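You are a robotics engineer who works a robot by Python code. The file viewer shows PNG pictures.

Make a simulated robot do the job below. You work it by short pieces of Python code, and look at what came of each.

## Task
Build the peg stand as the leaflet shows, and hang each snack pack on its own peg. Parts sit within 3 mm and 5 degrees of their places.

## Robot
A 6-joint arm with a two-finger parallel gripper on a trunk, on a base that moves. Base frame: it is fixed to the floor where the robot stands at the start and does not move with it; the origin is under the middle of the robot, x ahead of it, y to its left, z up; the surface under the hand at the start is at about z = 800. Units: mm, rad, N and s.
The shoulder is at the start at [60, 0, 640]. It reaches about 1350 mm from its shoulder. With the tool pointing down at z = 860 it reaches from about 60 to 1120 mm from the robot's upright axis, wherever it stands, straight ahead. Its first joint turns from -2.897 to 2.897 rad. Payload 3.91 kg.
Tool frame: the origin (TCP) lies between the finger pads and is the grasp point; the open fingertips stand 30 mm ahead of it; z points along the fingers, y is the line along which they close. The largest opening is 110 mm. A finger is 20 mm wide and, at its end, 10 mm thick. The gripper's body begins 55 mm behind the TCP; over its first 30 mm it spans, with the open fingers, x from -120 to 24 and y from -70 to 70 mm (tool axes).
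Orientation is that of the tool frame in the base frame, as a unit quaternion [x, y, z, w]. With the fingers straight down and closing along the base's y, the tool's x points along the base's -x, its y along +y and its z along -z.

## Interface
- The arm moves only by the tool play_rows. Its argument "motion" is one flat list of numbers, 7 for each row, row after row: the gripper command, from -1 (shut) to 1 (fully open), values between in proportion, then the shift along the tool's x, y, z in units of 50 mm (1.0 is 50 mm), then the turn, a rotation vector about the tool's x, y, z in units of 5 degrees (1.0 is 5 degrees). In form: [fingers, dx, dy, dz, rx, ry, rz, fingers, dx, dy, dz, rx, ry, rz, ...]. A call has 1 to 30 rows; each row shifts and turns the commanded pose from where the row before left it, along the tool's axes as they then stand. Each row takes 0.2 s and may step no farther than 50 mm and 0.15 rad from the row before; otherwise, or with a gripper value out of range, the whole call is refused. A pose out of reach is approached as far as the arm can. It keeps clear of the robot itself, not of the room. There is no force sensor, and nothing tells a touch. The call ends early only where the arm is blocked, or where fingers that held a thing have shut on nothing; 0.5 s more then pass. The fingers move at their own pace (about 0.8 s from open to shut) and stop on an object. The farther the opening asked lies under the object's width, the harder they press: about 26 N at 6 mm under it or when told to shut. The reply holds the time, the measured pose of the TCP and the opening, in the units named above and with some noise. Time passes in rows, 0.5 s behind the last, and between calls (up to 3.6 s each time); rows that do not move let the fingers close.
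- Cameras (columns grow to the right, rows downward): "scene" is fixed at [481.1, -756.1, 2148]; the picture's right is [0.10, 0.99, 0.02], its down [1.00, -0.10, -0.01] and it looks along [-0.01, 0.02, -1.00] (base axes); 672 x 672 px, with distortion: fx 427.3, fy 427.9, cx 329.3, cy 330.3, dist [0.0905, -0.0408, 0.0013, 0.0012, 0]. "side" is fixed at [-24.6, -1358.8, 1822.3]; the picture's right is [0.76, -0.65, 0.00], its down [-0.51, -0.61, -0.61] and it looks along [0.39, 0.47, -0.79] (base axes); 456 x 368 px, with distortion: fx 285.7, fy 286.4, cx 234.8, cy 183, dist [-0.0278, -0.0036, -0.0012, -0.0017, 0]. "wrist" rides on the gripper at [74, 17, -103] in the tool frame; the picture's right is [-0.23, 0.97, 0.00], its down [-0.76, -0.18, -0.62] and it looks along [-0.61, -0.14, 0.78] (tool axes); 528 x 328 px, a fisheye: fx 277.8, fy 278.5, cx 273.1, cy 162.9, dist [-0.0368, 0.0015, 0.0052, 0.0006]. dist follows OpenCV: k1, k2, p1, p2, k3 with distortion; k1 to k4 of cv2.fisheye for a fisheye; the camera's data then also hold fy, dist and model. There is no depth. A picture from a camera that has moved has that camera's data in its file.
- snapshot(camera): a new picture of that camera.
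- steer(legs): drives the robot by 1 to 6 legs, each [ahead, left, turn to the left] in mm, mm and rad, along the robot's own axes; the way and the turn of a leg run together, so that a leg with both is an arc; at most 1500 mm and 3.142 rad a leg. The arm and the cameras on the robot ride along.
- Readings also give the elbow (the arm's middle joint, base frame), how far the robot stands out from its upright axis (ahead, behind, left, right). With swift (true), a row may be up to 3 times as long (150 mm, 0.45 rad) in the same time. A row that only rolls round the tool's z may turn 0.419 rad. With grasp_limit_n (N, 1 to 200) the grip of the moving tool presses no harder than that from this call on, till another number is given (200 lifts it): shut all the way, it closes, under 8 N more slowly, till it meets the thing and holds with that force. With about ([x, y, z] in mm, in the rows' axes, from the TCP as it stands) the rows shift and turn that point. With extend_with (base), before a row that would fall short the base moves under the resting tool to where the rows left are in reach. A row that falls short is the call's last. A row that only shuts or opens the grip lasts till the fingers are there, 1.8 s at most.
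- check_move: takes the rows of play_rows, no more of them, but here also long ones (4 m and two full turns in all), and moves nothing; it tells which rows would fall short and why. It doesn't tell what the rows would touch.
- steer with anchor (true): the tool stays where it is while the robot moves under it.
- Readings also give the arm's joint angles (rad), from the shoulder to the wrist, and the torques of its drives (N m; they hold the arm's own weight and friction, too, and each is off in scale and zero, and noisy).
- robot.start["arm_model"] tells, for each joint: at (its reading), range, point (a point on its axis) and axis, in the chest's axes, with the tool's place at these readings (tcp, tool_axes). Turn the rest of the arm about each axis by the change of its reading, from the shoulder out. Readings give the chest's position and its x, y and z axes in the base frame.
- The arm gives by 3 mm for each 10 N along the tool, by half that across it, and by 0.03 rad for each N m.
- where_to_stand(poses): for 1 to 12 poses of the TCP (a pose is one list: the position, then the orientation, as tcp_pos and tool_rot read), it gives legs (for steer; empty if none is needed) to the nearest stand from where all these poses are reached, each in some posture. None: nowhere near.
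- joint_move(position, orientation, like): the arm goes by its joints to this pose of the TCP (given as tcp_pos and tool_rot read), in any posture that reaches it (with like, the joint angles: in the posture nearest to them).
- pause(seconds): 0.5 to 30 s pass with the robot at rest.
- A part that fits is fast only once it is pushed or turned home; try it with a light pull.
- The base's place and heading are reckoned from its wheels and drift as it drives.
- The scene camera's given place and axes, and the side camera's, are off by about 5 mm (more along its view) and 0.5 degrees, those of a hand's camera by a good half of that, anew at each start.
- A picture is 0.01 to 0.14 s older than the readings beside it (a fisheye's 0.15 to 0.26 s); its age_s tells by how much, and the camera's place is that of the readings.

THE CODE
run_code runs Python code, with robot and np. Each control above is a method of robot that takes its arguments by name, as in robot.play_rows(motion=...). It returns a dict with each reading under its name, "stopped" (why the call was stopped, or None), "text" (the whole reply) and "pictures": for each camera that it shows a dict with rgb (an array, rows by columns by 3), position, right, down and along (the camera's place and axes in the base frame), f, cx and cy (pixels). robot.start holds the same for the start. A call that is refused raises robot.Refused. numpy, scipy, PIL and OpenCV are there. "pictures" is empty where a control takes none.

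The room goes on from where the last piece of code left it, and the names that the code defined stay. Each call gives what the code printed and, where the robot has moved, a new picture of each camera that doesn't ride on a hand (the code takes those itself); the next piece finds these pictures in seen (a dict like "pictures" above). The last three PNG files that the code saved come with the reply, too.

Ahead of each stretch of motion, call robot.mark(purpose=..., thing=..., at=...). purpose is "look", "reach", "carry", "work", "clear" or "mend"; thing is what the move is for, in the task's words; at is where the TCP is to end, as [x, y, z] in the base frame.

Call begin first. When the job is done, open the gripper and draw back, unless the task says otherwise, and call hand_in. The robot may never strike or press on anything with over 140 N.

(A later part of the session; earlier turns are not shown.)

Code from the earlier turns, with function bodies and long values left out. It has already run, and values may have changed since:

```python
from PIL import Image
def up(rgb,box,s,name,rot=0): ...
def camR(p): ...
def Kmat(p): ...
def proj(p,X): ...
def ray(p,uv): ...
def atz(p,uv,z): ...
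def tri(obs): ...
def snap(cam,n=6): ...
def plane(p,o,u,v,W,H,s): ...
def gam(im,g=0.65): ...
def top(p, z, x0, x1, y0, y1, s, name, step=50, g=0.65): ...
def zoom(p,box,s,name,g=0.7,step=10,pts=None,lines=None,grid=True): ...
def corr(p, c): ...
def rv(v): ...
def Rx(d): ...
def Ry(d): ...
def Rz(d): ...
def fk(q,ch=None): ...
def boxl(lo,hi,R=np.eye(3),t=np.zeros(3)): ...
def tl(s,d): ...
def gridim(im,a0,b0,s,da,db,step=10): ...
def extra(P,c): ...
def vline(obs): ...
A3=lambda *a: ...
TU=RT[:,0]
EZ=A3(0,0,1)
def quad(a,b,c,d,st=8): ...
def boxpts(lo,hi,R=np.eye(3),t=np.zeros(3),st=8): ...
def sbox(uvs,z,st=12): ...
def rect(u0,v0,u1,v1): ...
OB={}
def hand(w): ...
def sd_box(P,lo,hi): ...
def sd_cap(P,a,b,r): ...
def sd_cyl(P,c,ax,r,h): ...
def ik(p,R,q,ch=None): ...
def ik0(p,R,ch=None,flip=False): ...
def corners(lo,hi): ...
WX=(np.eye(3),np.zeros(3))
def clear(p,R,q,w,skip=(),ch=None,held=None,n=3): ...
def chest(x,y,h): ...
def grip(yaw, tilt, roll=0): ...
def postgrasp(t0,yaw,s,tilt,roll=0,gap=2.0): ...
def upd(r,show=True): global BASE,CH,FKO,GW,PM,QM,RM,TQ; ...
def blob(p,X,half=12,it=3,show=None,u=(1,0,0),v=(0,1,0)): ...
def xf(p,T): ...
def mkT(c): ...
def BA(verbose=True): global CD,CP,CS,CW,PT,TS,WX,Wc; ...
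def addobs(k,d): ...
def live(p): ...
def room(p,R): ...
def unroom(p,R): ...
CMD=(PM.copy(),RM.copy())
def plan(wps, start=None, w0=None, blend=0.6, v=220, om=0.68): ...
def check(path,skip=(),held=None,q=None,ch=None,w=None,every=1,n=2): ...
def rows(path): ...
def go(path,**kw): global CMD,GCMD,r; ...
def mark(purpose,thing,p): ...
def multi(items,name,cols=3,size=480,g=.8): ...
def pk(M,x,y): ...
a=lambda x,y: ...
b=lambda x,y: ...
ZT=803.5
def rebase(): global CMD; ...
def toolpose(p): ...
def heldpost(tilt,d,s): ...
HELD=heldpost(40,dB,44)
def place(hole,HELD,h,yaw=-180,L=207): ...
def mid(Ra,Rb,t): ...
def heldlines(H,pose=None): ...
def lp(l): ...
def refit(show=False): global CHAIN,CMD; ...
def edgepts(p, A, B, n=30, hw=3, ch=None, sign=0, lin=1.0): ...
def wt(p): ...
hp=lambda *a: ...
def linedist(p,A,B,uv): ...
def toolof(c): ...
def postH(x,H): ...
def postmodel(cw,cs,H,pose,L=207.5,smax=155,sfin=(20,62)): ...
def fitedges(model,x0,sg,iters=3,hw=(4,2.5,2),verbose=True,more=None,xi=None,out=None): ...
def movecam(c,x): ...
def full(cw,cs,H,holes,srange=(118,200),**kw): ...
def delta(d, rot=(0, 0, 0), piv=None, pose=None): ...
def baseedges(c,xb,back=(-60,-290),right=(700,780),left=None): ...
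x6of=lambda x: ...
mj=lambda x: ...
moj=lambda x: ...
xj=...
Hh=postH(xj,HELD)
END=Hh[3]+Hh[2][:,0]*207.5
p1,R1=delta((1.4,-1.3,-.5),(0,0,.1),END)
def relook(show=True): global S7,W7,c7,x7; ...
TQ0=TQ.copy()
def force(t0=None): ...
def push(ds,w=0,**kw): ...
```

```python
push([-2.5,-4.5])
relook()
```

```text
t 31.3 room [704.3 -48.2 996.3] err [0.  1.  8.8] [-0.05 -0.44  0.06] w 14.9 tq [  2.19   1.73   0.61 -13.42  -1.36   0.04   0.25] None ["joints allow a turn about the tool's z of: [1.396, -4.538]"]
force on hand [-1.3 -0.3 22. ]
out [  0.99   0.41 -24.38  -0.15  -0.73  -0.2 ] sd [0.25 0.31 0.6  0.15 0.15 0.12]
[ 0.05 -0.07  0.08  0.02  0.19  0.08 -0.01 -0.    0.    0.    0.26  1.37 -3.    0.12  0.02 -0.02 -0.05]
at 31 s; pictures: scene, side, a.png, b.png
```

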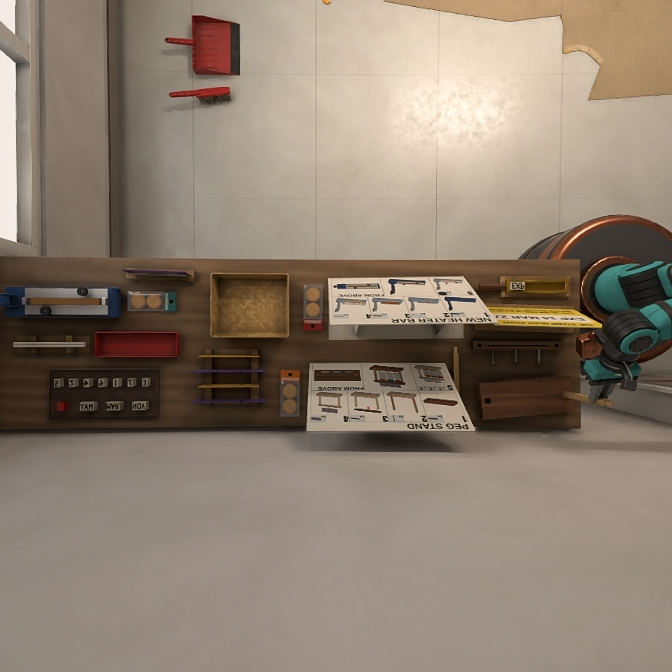

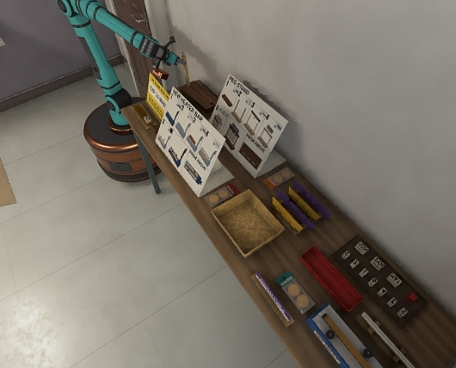

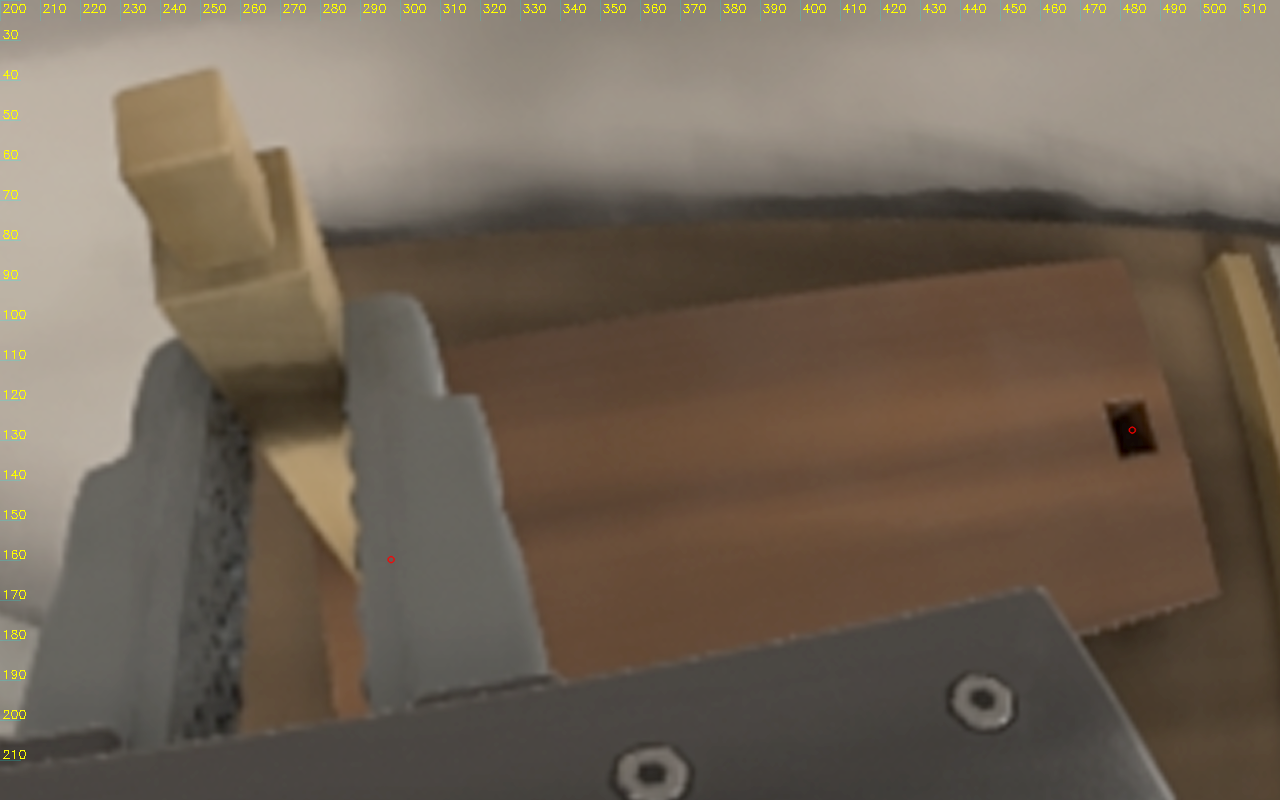

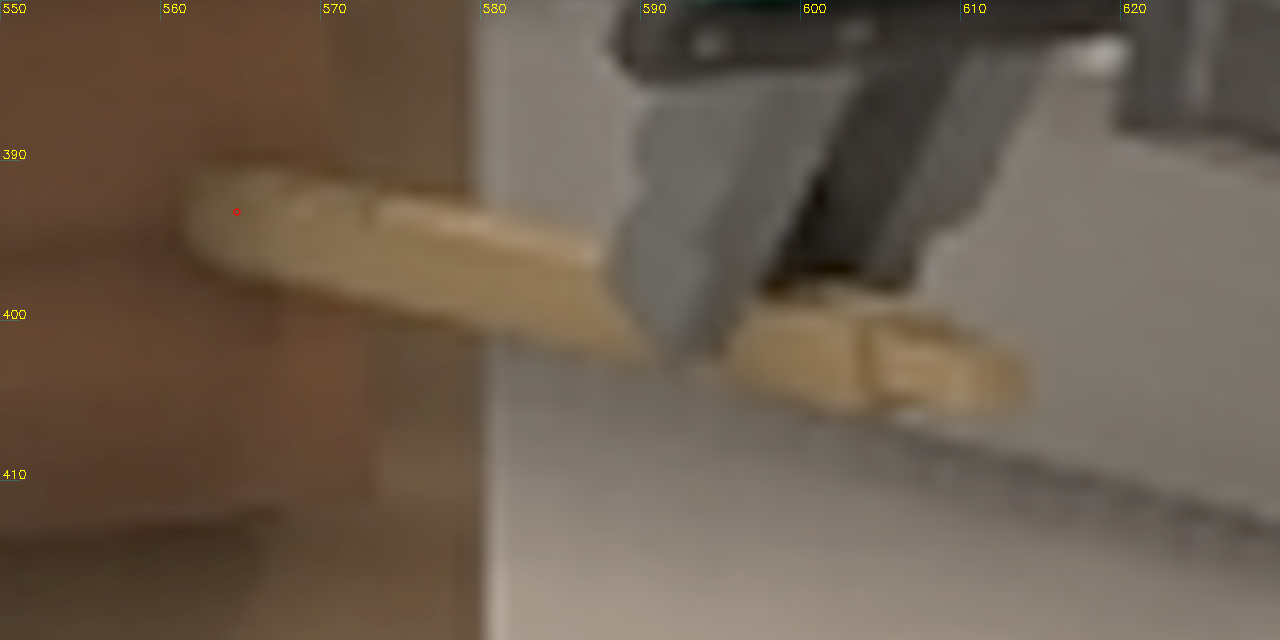

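```python
Wp=W7
push([5,9,11.5])
relook()
print(blob(live(Wp),PT['holeR'],13)[0],blob(c7,PT['holeR'],13)[0])
```

```text
t 32.5 room [704.2 -49.  998.5] err [ 0.   0.2 -0.5] [ 0.05  0.18 -0.15] w 14.9 tq [  2.39 -10.18   0.6  -26.98   1.3    0.     0.03] None ["joints allow a turn about the tool's z of: [1.396, -4.538]"]
force on hand [ 1.5 -0.7 -0.6]
out [  0.34   0.31 -21.47   0.12   0.18  -0.19] sd [0.22 0.27 0.57 0.14 0.14 0.12]
[-0.19 -0.04 -0.03  0.02  0.08  0.05  0.    0.    0.02  0.    0.3   1.06 -1.66  0.13 -0.01 -0.04 -0.03]
(np.float64(482.87), np.float64(127.51)) (np.float64(481.92), np.float64(127.98))
at 32 s; pictures: scene, side, a.png, b.png
```

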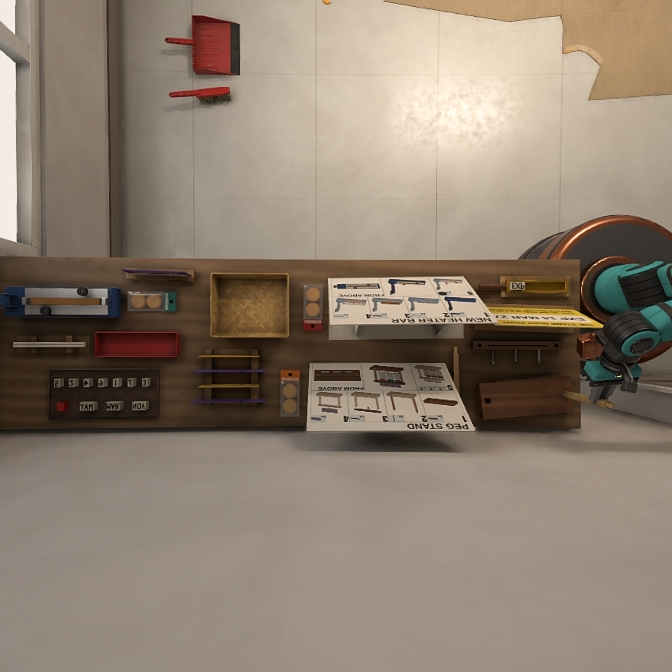

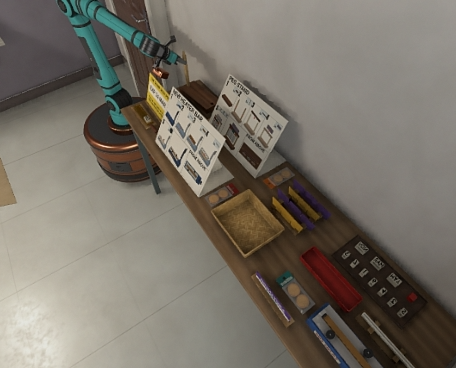

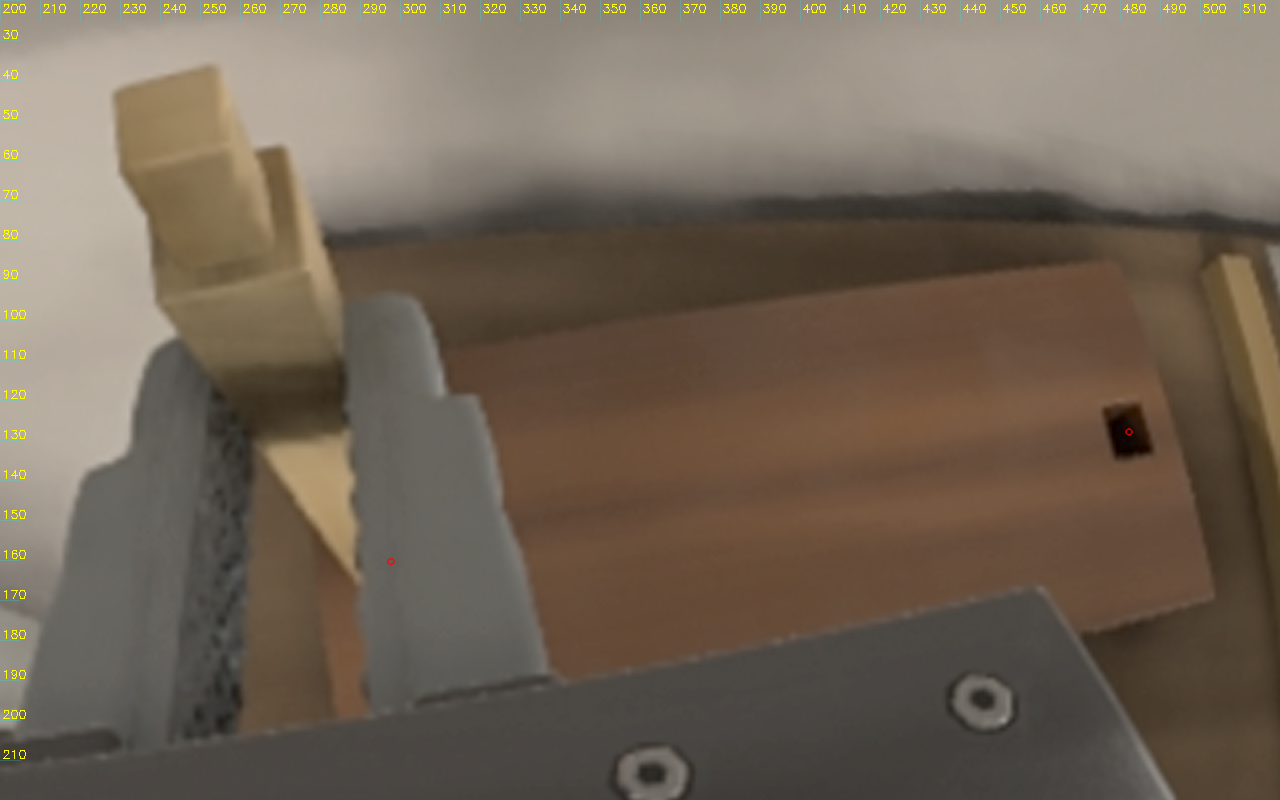

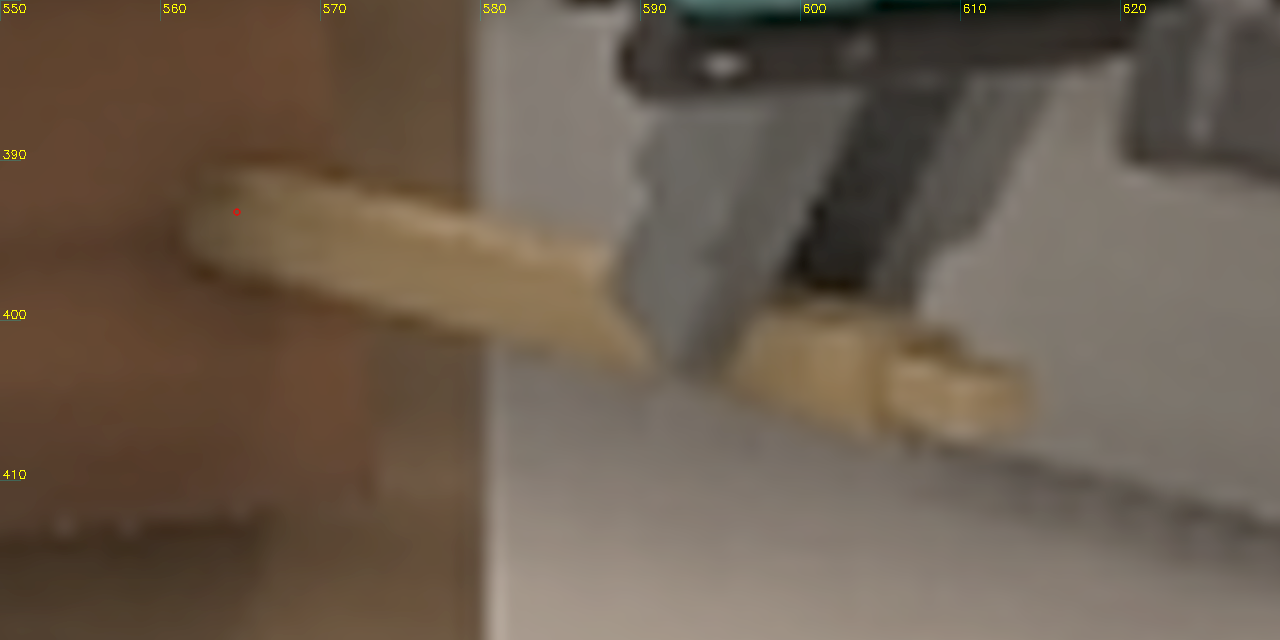

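```python
push([2,4])
relook()
print(blob(c7,PT['holeR'],13)[0])
```

```text
t 33.3 room [ 703.4  -49.2 1003. ] err [-0.8 -0.1 -0. ] [ 0.05  0.18 -0.15] w 14.9 tq [  2.27  -9.85   0.87 -26.95   1.01   0.02   0.29] None ["joints allow a turn about the tool's z of: [1.396, -4.538]"]
force on hand [ 1.6 -0.7 -0.2]
out [  0.26   0.14 -17.88   0.11   0.    -0.12] sd [0.21 0.28 0.63 0.16 0.14 0.12]
[-0.2  -0.03 -0.01  0.02  0.04  0.05 -0.    0.    0.02  0.   -0.58  0.51 -2.81  0.17  0.05 -0.1  -0.03]
(np.float64(480.72), np.float64(129.02))
at 33 s; pictures: scene, side, a.png, b.png
```

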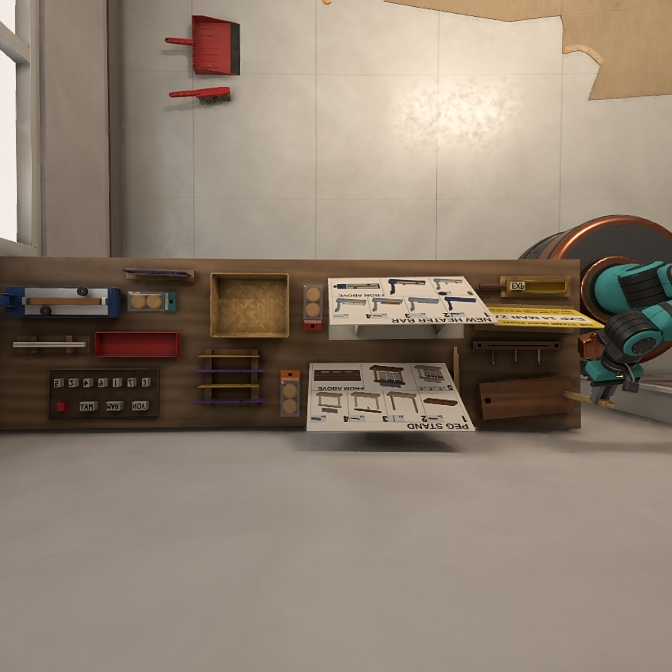

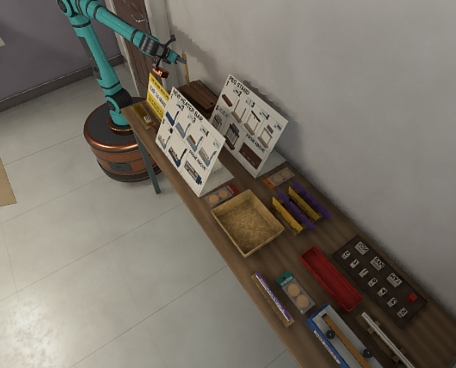

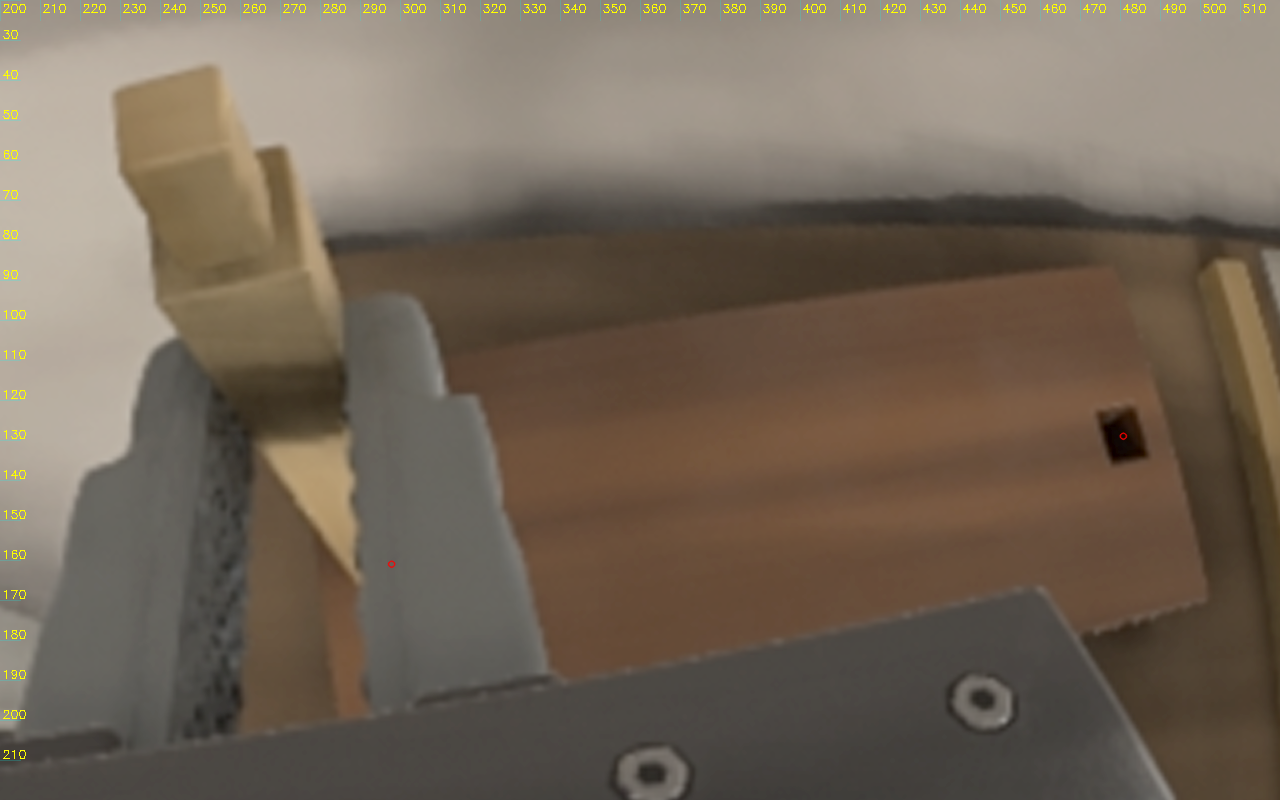

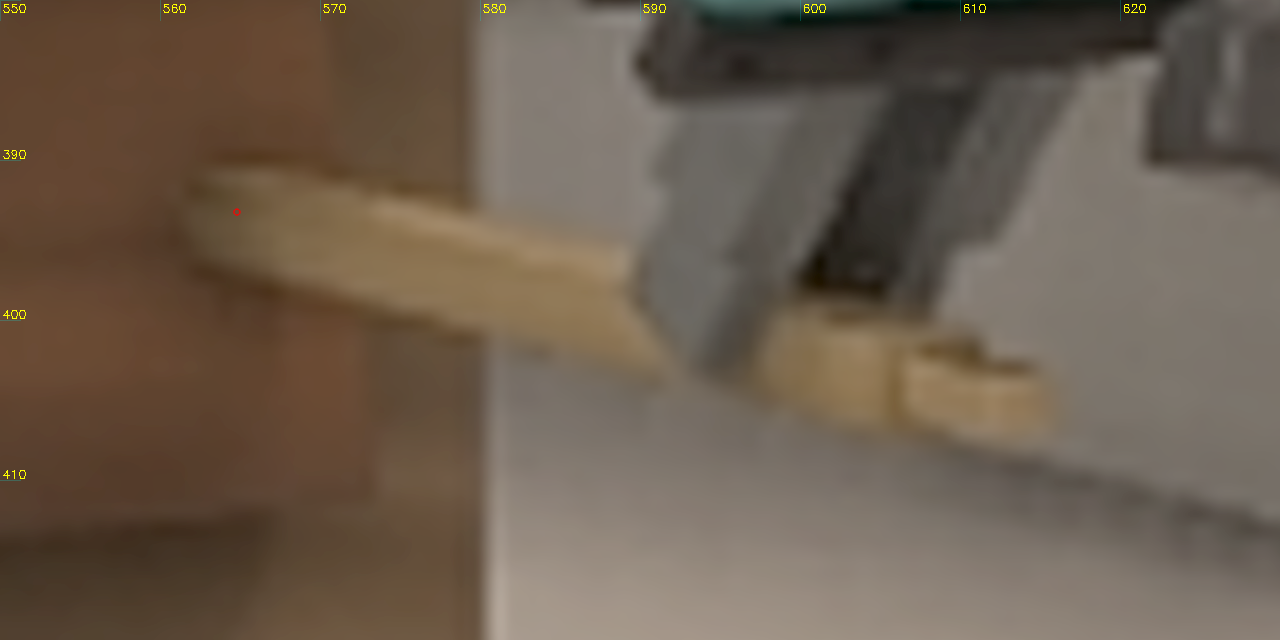

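```python
push([8,14,14,6,-2,-7,(.4,0,-12),(.9,0,-17),(1.3,0,-21.5),(1.3,0,-21.5)])
relook()
print(blob(c7,PT['holeR'],13)[0])
```

```text
t 35.4 room [704.3 -49.3 988.1] err [-1.2 -0.1  6.6] [ 0.04 -0.7  -0.15] w 14.8 tq [  1.86   1.1    0.39 -13.34  -1.4   -0.31   0.1 ] None ["joints allow a turn about the tool's z of: [1.396, -4.538]"]
force on hand [-1.6 -0.1 22. ]
out [  0.47  -0.26 -26.44   0.12  -0.33  -0.23] sd [0.25 0.27 0.63 0.15 0.16 0.13]
[-2.29 -0.04  0.2   0.05 -0.35  0.01  0.    0.11  0.02  0.    0.13  1.31  0.19  0.19 -0.05 -0.02 -0.06]
(np.float64(484.66), np.float64(127.41))
at 35 s; pictures: scene, side, a.png, b.png
```

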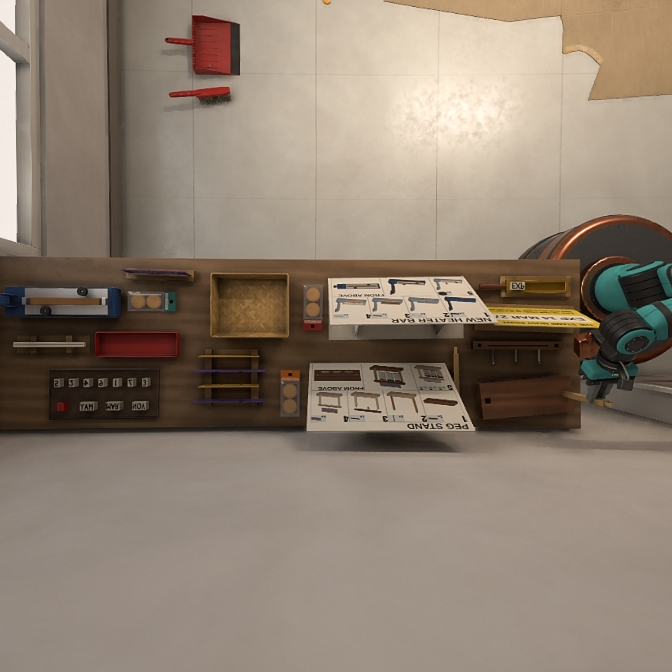

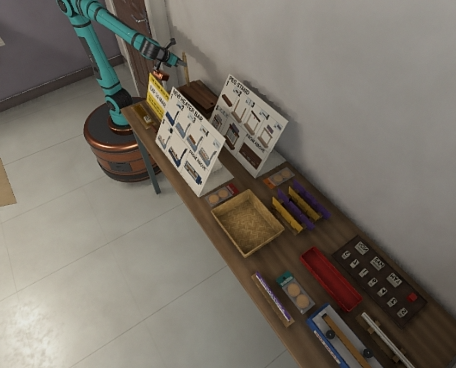

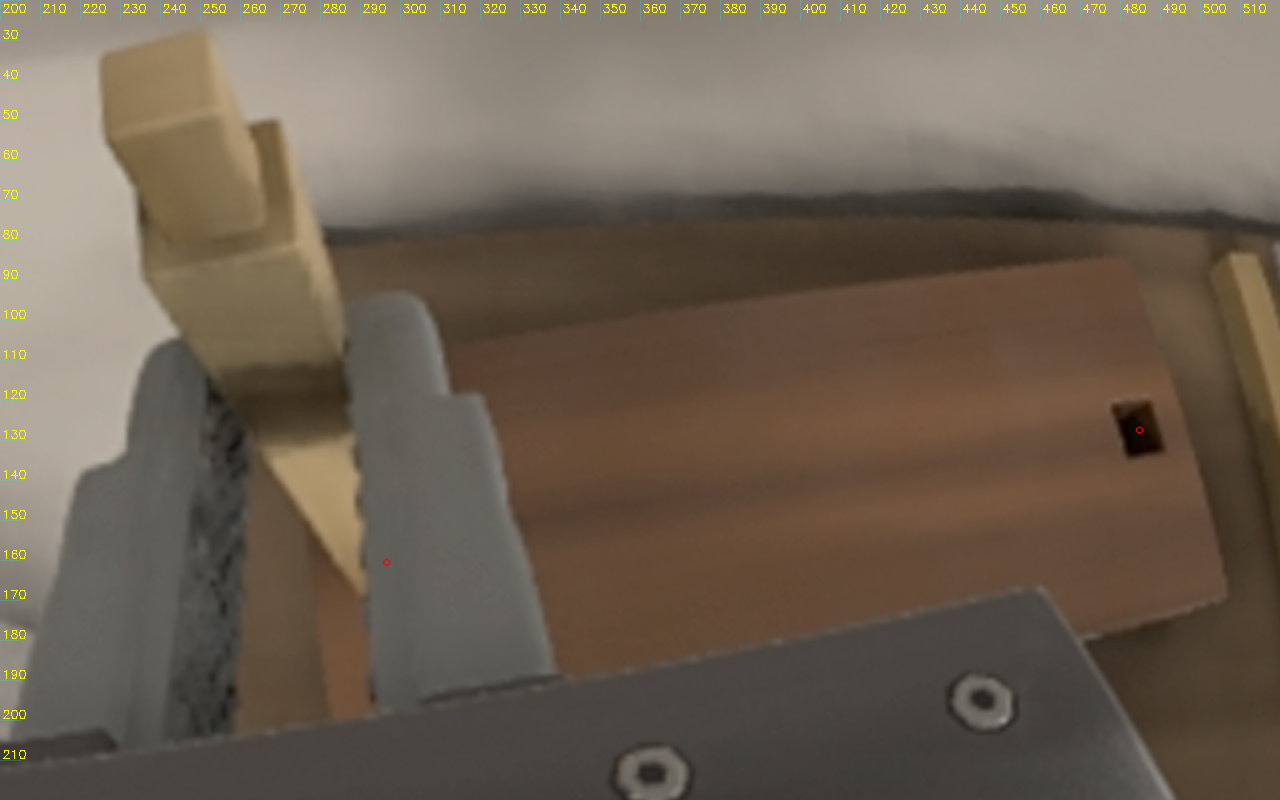

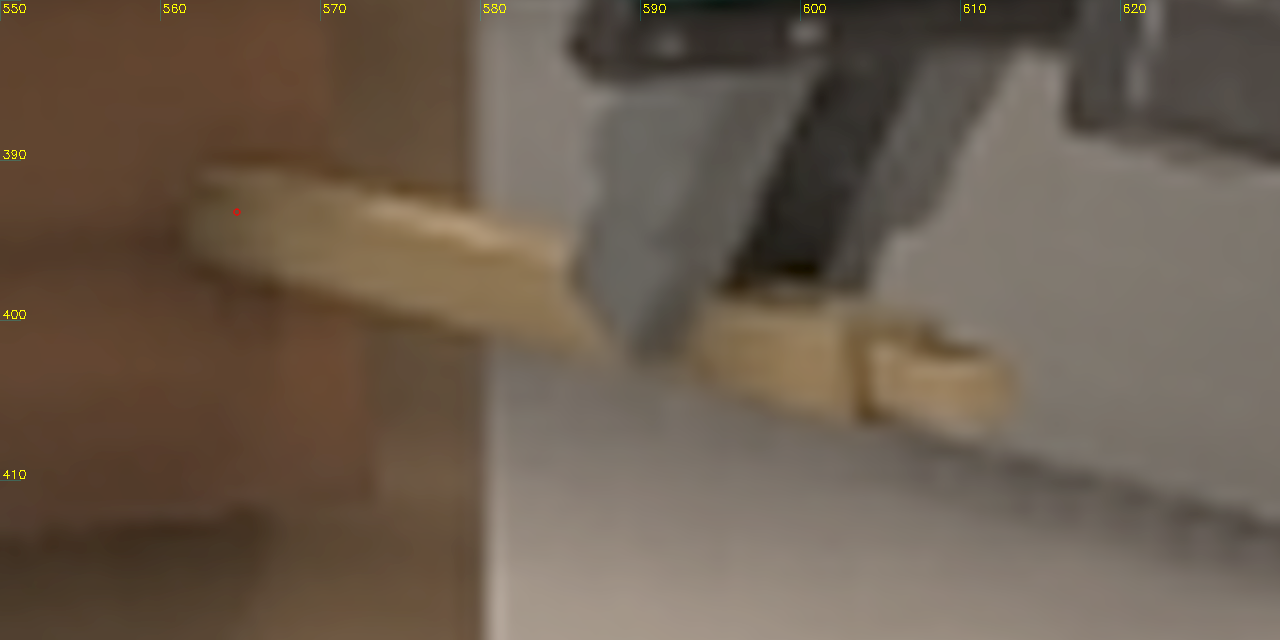

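```python
push([(-.7,0,4),(-1.3,0,7),(-1.3,0,8.2)])
Wq=snap('wrist',8);print(blob(live(Wq),PT['holeR'],13)[0])
push([1,2])
relook();print(blob(c7,PT['holeR'],13)[0])
```

```text
t 36.4 room [704.9 -49.1 990.1] err [0.7 0.  0.4] [-0.01 -0.08 -0.3 ] w 14.7 tq [  2.12 -10.     0.69 -27.44   1.14   0.03   0.12] None ["joints allow a turn about the tool's z of: [1.396, -4.538]"]
force on hand [ 1.3 -0.6 -0.8]
(np.float64(485.75), np.float64(126.57))
t 37.0 room [705.4 -48.6 992.6] err [1.2 0.5 0.9] [ 0.16  0.07 -0.1 ] w 14.7 tq [  2.46  -9.81   0.91 -27.39   1.1    0.11   0.22] None ["joints allow a turn about the tool's z of: [1.396, -4.538]"]
force on hand [ 1.9 -0.7 -0.8]
out [ -0.12   0.49 -26.58   0.25   0.26  -0.23] sd [0.25 0.28 0.69 0.16 0.16 0.13]
[-1.2   0.05 -0.17  0.04 -0.25 -0.01 -0.04  0.01  0.16  0.   -0.16 -0.61 -3.03  0.18 -0.01 -0.15 -0.06]
(np.float64(484.72), np.float64(126.71))
at 37 s; pictures: scene, side, a.png, b.png
```

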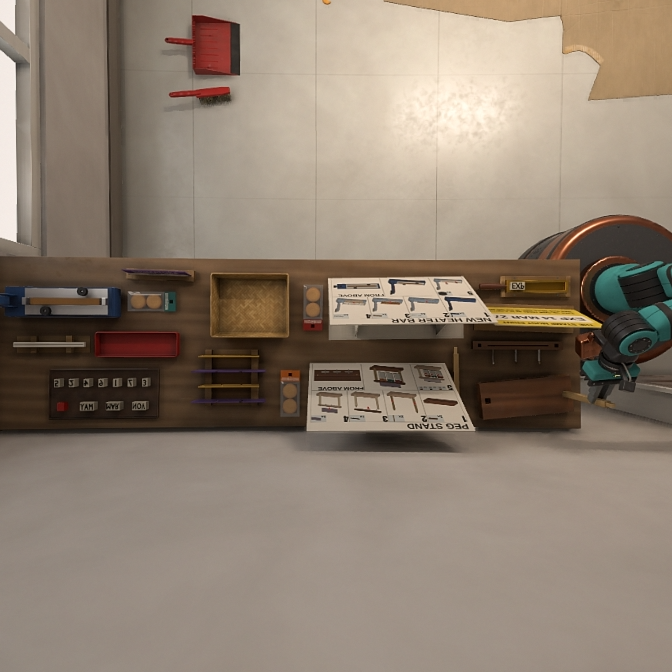

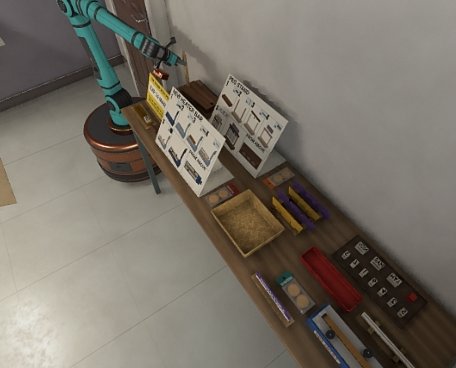

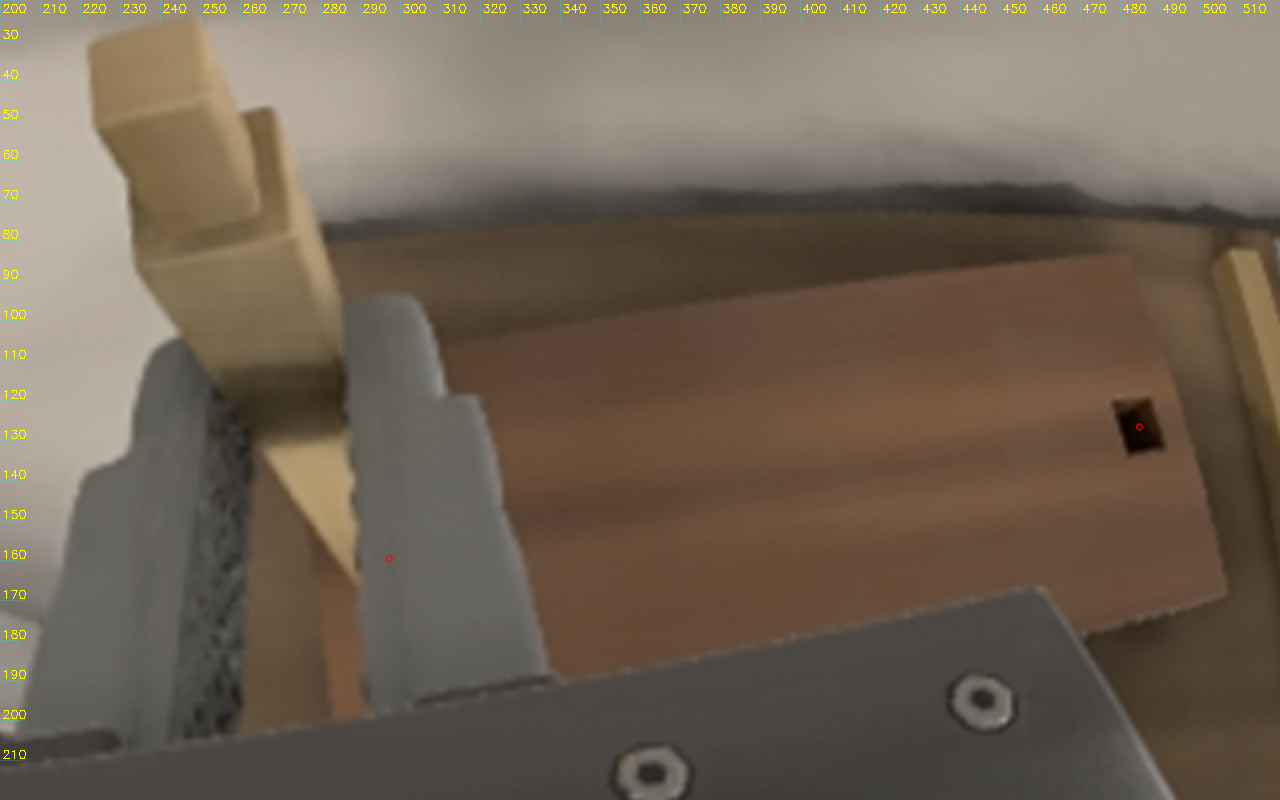

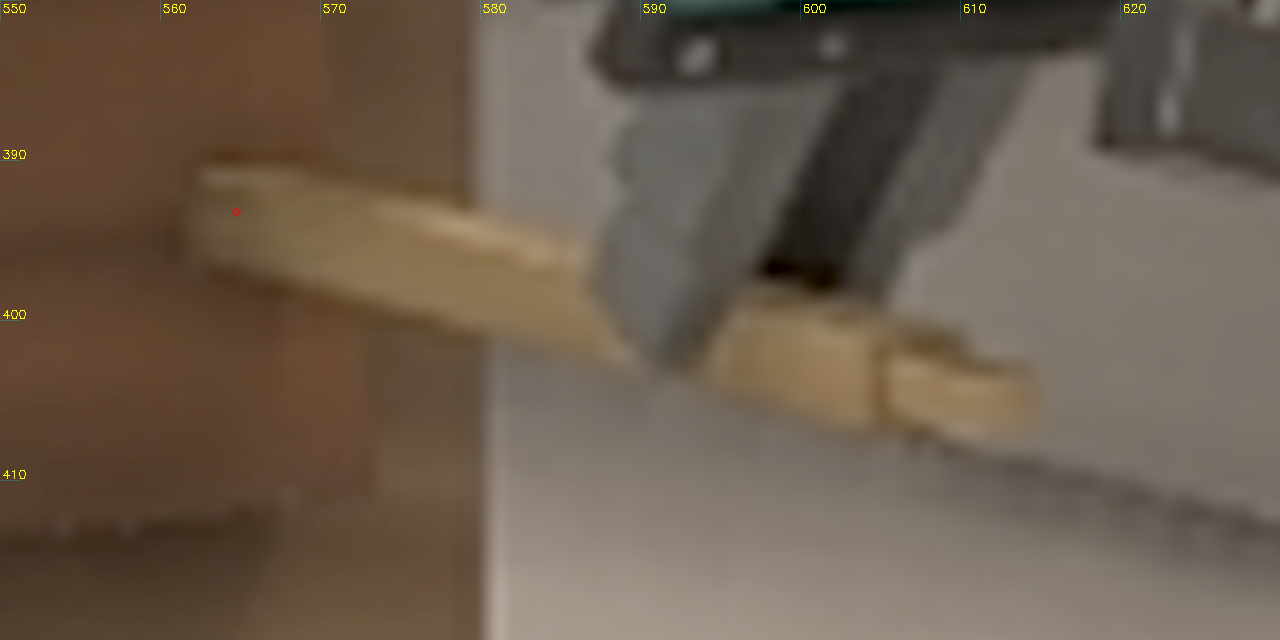

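```python
for k in('base','bar','postA'):OB[k]=OB[k]+A3(0,0,2 if k=='base' else 3.5)
OB['postL']=boxpts((-8,-8,0),(8,8,204),np.eye(3),PT['holeL'],5)
top(CP['W5'],819,540,820,-440,-260,4,'a.png',step=20)
top(CP['W1'],819,540,820,-440,-260,4,'b.png',step=20)
Image.fromarray(np.hstack([np.array(Image.open('a.png')),np.array(Image.open('b.png'))])).save('a.png')
zoom(CP['W1'],(200,60,280,220),6,'b.png',grid=False,lines=[(PT['PLbl'],A3(760,-401,1063))])
tA=(561.5,-352.3);yA=-4.9
def postgrasp2(s,t,ro,dy):
    R=grip(yA+dy,t,ro);c=A3(*tA,ZT+7.8)+Rz(yA)[:,0]*s
    low=(corners((-10,-24,20),(10,24,30))@R.T)[:,2].min()
    d=(ZT+2-c[2]-low)/(-R[2,2]);return c-d*R[:,2],R,d
res=[];qa=None
for s in(45,60,75,90,105):
  for t in(10,15,20,25,30):
    for ro,dy in((0,10),(0,15),(-6,10),(-6,15),(-10,0),(-10,8),(-8,12)):
        p,R,d=postgrasp2(s,t,ro,dy);pb,Rb=unroom(p,R);qa=ik0(pb,Rb) if qa is None else ik(pb,Rb,qa)[0]
        res.append((clear(pb,Rb,qa,27,('postA','basket','rack','tray','sealer','card','tedge','gus1','frame'),n=2),(s,t,ro,dy)))
for x in sorted(res,reverse=True)[:40]:print(*x)
```

```text
[(9.1, 'copper', 'pegleaf'), (28.7, 'wrist', 'heater')] (105, 20, -10, 0)
[(8.2, 'wrist', 'heater'), (10.0, 'f2', 'pegleaf')] (45, 10, -10, 8)
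[(8.0, 'g2', 'pegleaf'), (31.1, 'cam', 'yellow')] (90, 10, -10, 0)
[(8.0, 'g2', 'pegleaf'), (22.8, 'cam', 'yellow')] (90, 15, -10, 0)
[(7.7, 'g2', 'pegleaf'), (13.5, 'wrist', 'heater')] (75, 15, -10, 8)
[(7.6, 'g2', 'pegleaf'), (19.1, 'cam', 'yellow')] (75, 10, -10, 8)
[(7.4, 'g2', 'pegleaf'), (24.0, 'wrist', 'heater')] (105, 20, -10, 8)
[(7.3, 'copper', 'pegleaf'), (16.1, 'wrist', 'heater')] (105, 25, -10, 0)
[(7.0, 'f2', 'pegleaf'), (15.4, 'cam', 'yellow')] (60, 10, -10, 8)
[(7.0, 'copper', 'pegleaf'), (16.8, 'cam', 'yellow')] (75, 10, -10, 0)
[(6.5, 'f2', 'pegleaf'), (20.6, 'wrist', 'heater')] (60, 10, -6, 10)
[(6.4, 'copper', 'pegleaf'), (14.9, 'wrist', 'heater')] (90, 20, -10, 0)
[(6.3, 'f2', 'pegleaf'), (19.3, 'wrist', 'heater')] (60, 10, -8, 12)
[(6.2, 'copper', 'pegleaf'), (6.3, 'wrist', 'heater')] (45, 10, -6, 10)
[(6.1, 'g2', 'pegleaf'), (12.3, 'wrist', 'heater')] (105, 25, -10, 8)
[(6.1, 'body', 'pegleaf'), (29.2, 'cam', 'yellow')] (90, 10, -10, 8)
[(6.0, 'f2', 'pegleaf'), (19.1, 'wrist', 'heater')] (60, 10, -6, 15)
[(5.9, 'g2', 'pegleaf'), (25.5, 'cam', 'yellow')] (90, 15, -10, 8)
[(5.7, 'g2', 'pegleaf'), (12.7, 'wrist', 'heater')] (75, 15, -8, 12)
[(5.6, 'copper', 'pegleaf'), (6.7, 'wrist', 'heater')] (105, 30, -10, 0)
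[(5.5, 'g2', 'pegleaf'), (24.7, 'g1', 'bar')] (75, 10, -8, 12)
[(5.5, 'g2', 'pegleaf'), (11.0, 'wrist', 'heater')] (90, 20, -10, 8)
[(5.2, 'wrist', 'heater'), (9.7, 'f2', 'pegleaf')] (45, 10, -8, 12)
[(5.0, 'copper', 'pegleaf'), (8.4, 'cam', 'yellow')] (75, 15, -10, 0)
[(4.5, 'g2', 'pegleaf'), (15.0, 'wrist', 'heater')] (75, 15, -6, 10)
[(4.5, 'body', 'pegleaf'), (30.1, 'g1', 'base')] (105, 15, -10, 0)
[(4.4, 'wrist', 'heater'), (9.5, 'f2', 'pegleaf')] (45, 10, -6, 15)
[(4.4, 'g2', 'pegleaf'), (27.5, 'wrist', 'heater')] (90, 15, -8, 12)
[(4.4, 'g2', 'pegleaf'), (25.1, 'g1', 'bar')] (75, 10, -6, 10)
[(3.7, 'g2', 'pegleaf'), (29.7, 'wrist', 'heater')] (90, 15, -6, 10)
[(3.5, 'g2', 'pegleaf'), (26.2, 'g1', 'bar')] (75, 10, -6, 15)
[(3.5, 'g2', 'pegleaf'), (14.1, 'wrist', 'heater')] (75, 15, -6, 15)
[(3.2, 'wrist', 'heater'), (4.6, 'copper', 'pegleaf')] (90, 25, -10, 0)
[(3.2, 'g2', 'pegleaf'), (11.0, 'wrist', 'heater')] (90, 20, -8, 12)
[(3.2, 'body', 'pegleaf'), (24.0, 'wrist', 'heater')] (105, 20, -8, 12)
[(3.1, 'cam', 'yellow'), (3.7, 'copper', 'pegleaf')] (60, 10, -10, 0)
[(3.0, 'g2', 'pegleaf'), (12.7, 'wrist', 'heater')] (105, 25, -8, 12)
[(2.8, 'wrist', 'heater'), (4.9, 'g2', 'pegleaf')] (105, 30, -10, 8)
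[(2.8, 'g2', 'pegleaf'), (13.0, 'wrist', 'heater')] (90, 20, -6, 10)
[(2.8, 'body', 'pegleaf'), (26.0, 'wrist', 'heater')] (105, 20, -6, 10)
at 37 s; pictures: a.png, b.png
```

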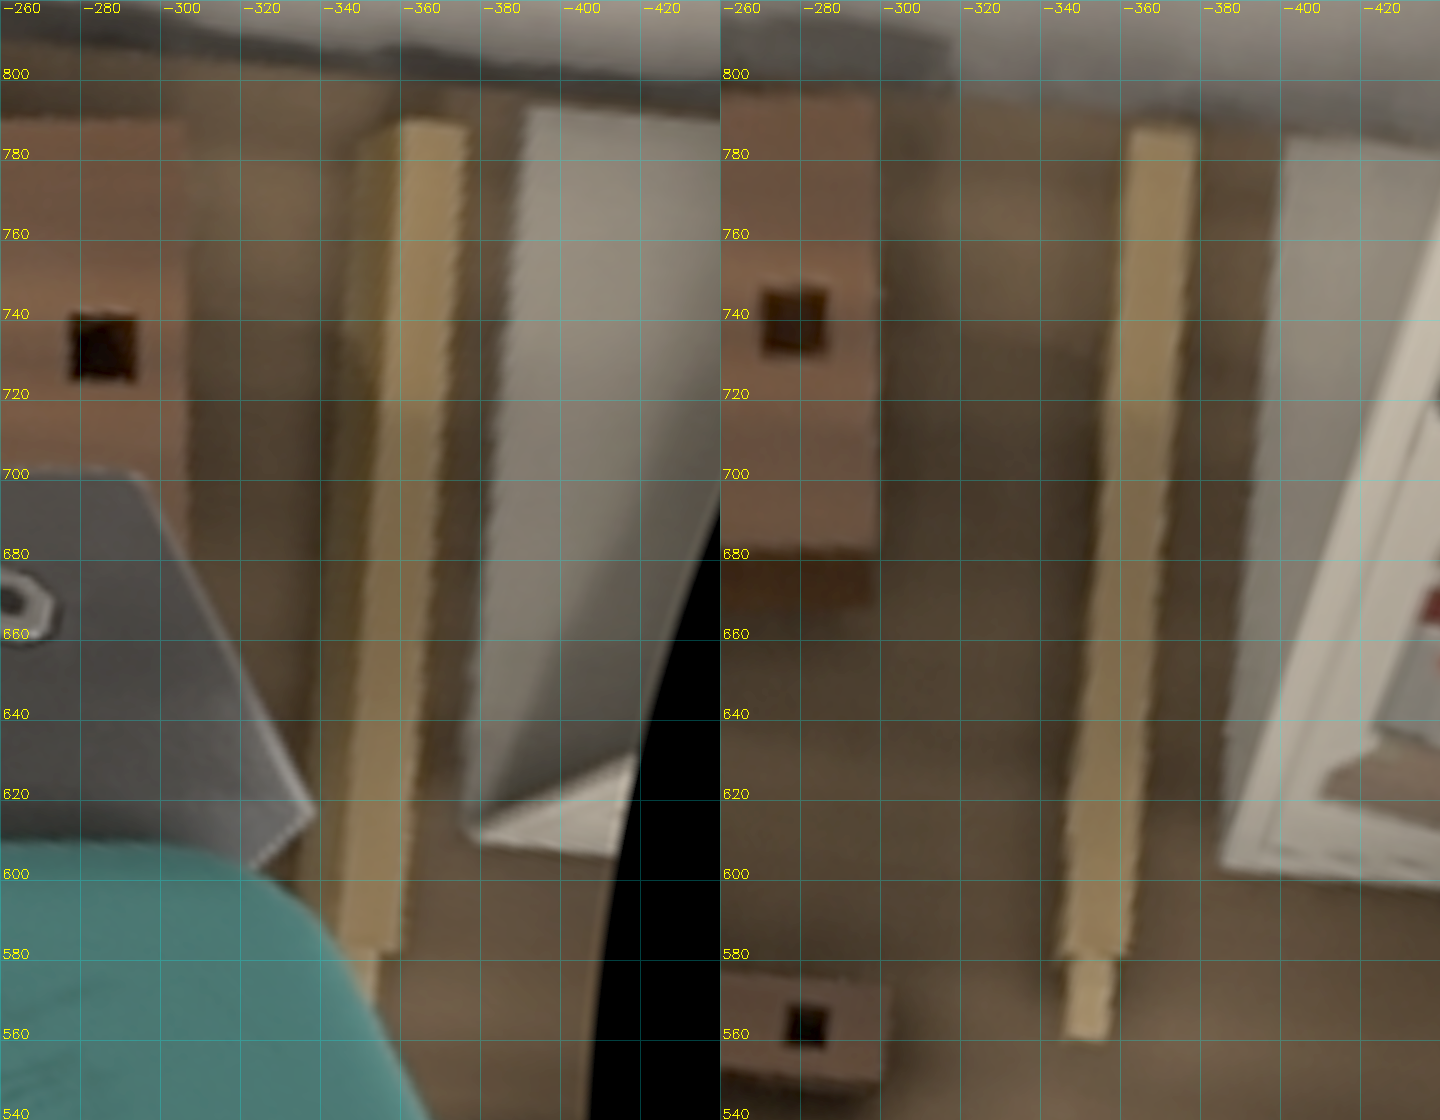

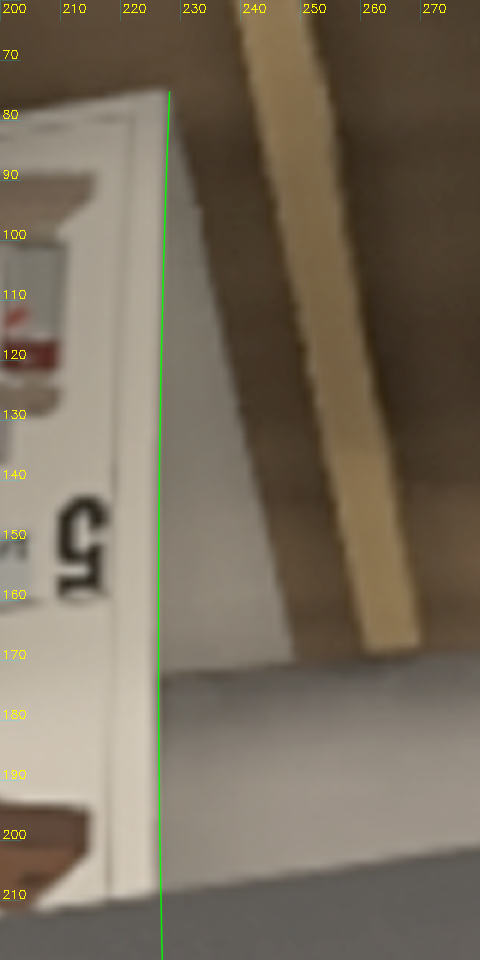

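```python
FAR=('basket','rack','tray','sealer','card','gus1')
for s,t,ro in((105,20,-10),(105,25,-10),(100,25,-12),(105,28,-12),(105,30,-10),(110,30,-12),(115,33,-12)):
    p,R,d=postgrasp2(s,t,ro,0);pb,Rb=unroom(p,R);qa=ik0(pb,Rb)
    print((s,t,ro),round(d,1),'pick',clear(pb,Rb,qa,27,('postA',)+FAR,n=3))
    H2=heldpost(t,d,s-20)
    for hn,yaw in(('holeR',-180),('holeL',-180),('holeL',-270)):
        p,R=place(PT[hn],H2,-24,yaw);pb,Rb=unroom(p,R);q=ik0(pb,Rb)
        print('     ',hn,yaw,q.round(2),clear(pb,Rb,q,16,('postA',)+FAR+(('postL',) if hn=='holeL' else ()),n=3))
# true size of the wrist: overlay
def cyl(c,ax,r,h,n=16):
    u=np.cross(ax,EZ+.01*TU);u/=np.linalg.norm(u);v=np.cross(ax,u);L=[]
    for s in(-h,h):
        P=[c+s*ax+r*(np.cos(a)*u+np.sin(a)*v) for a in np.linspace(0,2*np.pi,n+1)];L+=list(zip(P[:-1],P[1:]))
    return L
def armlines():
    pp,RR,pt,ax=fk(QM);pt=(pt+PM-pp)@WX[0].T+WX[1];ax=ax@WX[0].T
    return cyl(pt[5],ax[5],42,50)+cyl(pt[5]-120*ax[4],ax[4],46,40)
D7=corr(snap('side',8),CD)
zoom(S7,(570,290,672,400),10,'a.png',grid=False,lines=armlines())
zoom(D7,(130,15,200,90),12,'b.png',grid=False,lines=armlines())
```

```text
(105, 20, -10) 31.9 pick [(9.1, 'copper', 'pegleaf'), (28.7, 'wrist', 'heater'), (29.7, 'cam', 'yellow')]
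      holeR -180 [-0.12  0.16  0.    1.88  1.31  1.31  1.16] [(-13.7, 'wrist', 'yellow'), (-4.9, 'wrist', 'heater'), (19.4, 'copper', 'bar')]
      holeL -180 [-0.19 -0.21  0.    2.28  1.35  1.24  1.15] [(-5.2, 'wrist', 'yellow'), (19.6, 'copper', 'bar'), (42.1, 'copper', 'table')]
      holeL -270 [-1.   -0.33  0.    2.37 -1.47  0.93 -1.24] [(42.1, 'copper', 'table'), (59.6, 'body', 'wall'), (66.0, 'copper', 'tedge')]
(105, 25, -10) 32.8 pick [(7.3, 'copper', 'pegleaf'), (16.1, 'wrist', 'heater'), (23.7, 'cam', 'yellow')]
      holeR -180 [-0.13  0.15  0.    1.86  1.22  1.27  1.22] [(-2.3, 'wrist', 'heater'), (6.1, 'wrist', 'yellow'), (29.9, 'copper', 'bar')]
      holeL -180 [-0.2  -0.23  0.    2.25  1.25  1.21  1.22] [(1.1, 'wrist', 'yellow'), (30.2, 'copper', 'bar'), (52.6, 'copper', 'table')]
      holeL -270 [-0.98 -0.34  0.    2.33 -1.34  0.89 -1.36] [(52.6, 'copper', 'table'), (59.2, 'body', 'wall'), (79.0, 'copper', 'tedge')]
(100, 25, -12) 33.7 pick [(9.2, 'g2', 'pegleaf'), (12.9, 'wrist', 'heater'), (17.8, 'cambr', 'yellow')]
      holeR -180 [-0.13  0.15  0.    1.85  1.22  1.28  1.23] [(-2.9, 'wrist', 'heater'), (10.6, 'wrist', 'yellow'), (35.3, 'copper', 'bar')]
      holeL -180 [-0.2  -0.23  0.    2.24  1.25  1.21  1.23] [(6.2, 'wrist', 'yellow'), (35.5, 'copper', 'bar'), (58.0, 'copper', 'table')]
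      holeL -270 [-0.98 -0.34  0.    2.33 -1.33  0.9  -1.37] [(58.0, 'copper', 'table'), (59.3, 'body', 'wall'), (83.3, 'copper', 'tedge')]
(105, 28, -12) 34.4 pick [(10.0, 'g2', 'pegleaf'), (11.1, 'wrist', 'heater'), (19.0, 'cambr', 'yellow')]
      holeR -180 [-0.14  0.15  0.    1.84  1.17  1.26  1.26] [(1.5, 'wrist', 'heater'), (18.1, 'wrist', 'yellow'), (37.1, 'copper', 'bar')]
      holeL -180 [-0.21 -0.23  0.    2.23  1.19  1.19  1.27] [(9.6, 'cbr', 'yellow'), (37.3, 'copper', 'bar'), (59.8, 'copper', 'table')]
      holeL -270 [-0.97 -0.34  0.    2.31 -1.25  0.88 -1.43] [(59.1, 'body', 'wall'), (59.8, 'copper', 'table'), (87.7, 'copper', 'tedge')]
(105, 30, -10) 33.9 pick [(5.6, 'copper', 'pegleaf'), (6.7, 'wrist', 'heater'), (17.0, 'wrist', 'yellow')]
      holeR -180 [-0.14  0.14  0.    1.83  1.13  1.25  1.28] [(4.4, 'wrist', 'heater'), (26.1, 'wrist', 'yellow'), (41.3, 'copper', 'bar')]
      holeL -180 [-0.22 -0.23  0.    2.22  1.15  1.18  1.3 ] [(7.8, 'cbr', 'yellow'), (41.5, 'copper', 'bar'), (64.0, 'copper', 'table')]
      holeL -270 [-0.96 -0.34  0.    2.3  -1.2   0.87 -1.48] [(58.8, 'body', 'wall'), (64.0, 'copper', 'table'), (91.2, 'f1', 'base')]
(110, 30, -12) 34.8 pick [(10.4, 'g2', 'pegleaf'), (11.9, 'wrist', 'heater'), (20.4, 'wrist', 'yellow')]
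      holeR -180 [-0.14  0.15  0.    1.84  1.13  1.25  1.27] [(4.2, 'wrist', 'heater'), (21.7, 'wrist', 'yellow'), (36.7, 'copper', 'bar')]
      holeL -180 [-0.22 -0.23  0.    2.23  1.16  1.17  1.29] [(8.3, 'cbr', 'yellow'), (37.0, 'copper', 'bar'), (59.4, 'copper', 'table')]
      holeL -270 [-0.96 -0.34  0.    2.31 -1.21  0.87 -1.47] [(58.9, 'body', 'wall'), (59.4, 'copper', 'table'), (86.7, 'f1', 'base')]
(115, 33, -12) 35.5 pick [(10.6, 'copper', 'pegleaf'), (11.6, 'wrist', 'heater'), (13.7, 'wrist', 'yellow')]
      holeR -180 [-0.15  0.14  0.    1.83  1.08  1.23  1.31] [(7.8, 'wrist', 'heater'), (29.5, 'wrist', 'yellow'), (38.9, 'copper', 'bar')]
      holeL -180 [-0.23 -0.23  0.    2.22  1.1   1.16  1.33] [(6.2, 'cbr', 'yellow'), (39.2, 'copper', 'bar'), (61.7, 'copper', 'table')]
      holeL -270 [-0.95 -0.34  0.    2.29 -1.13  0.86 -1.53] [(58.6, 'body', 'wall'), (61.7, 'copper', 'table'), (82.5, 'f1', 'base')]
at 37 s; pictures: a.png, b.png
```

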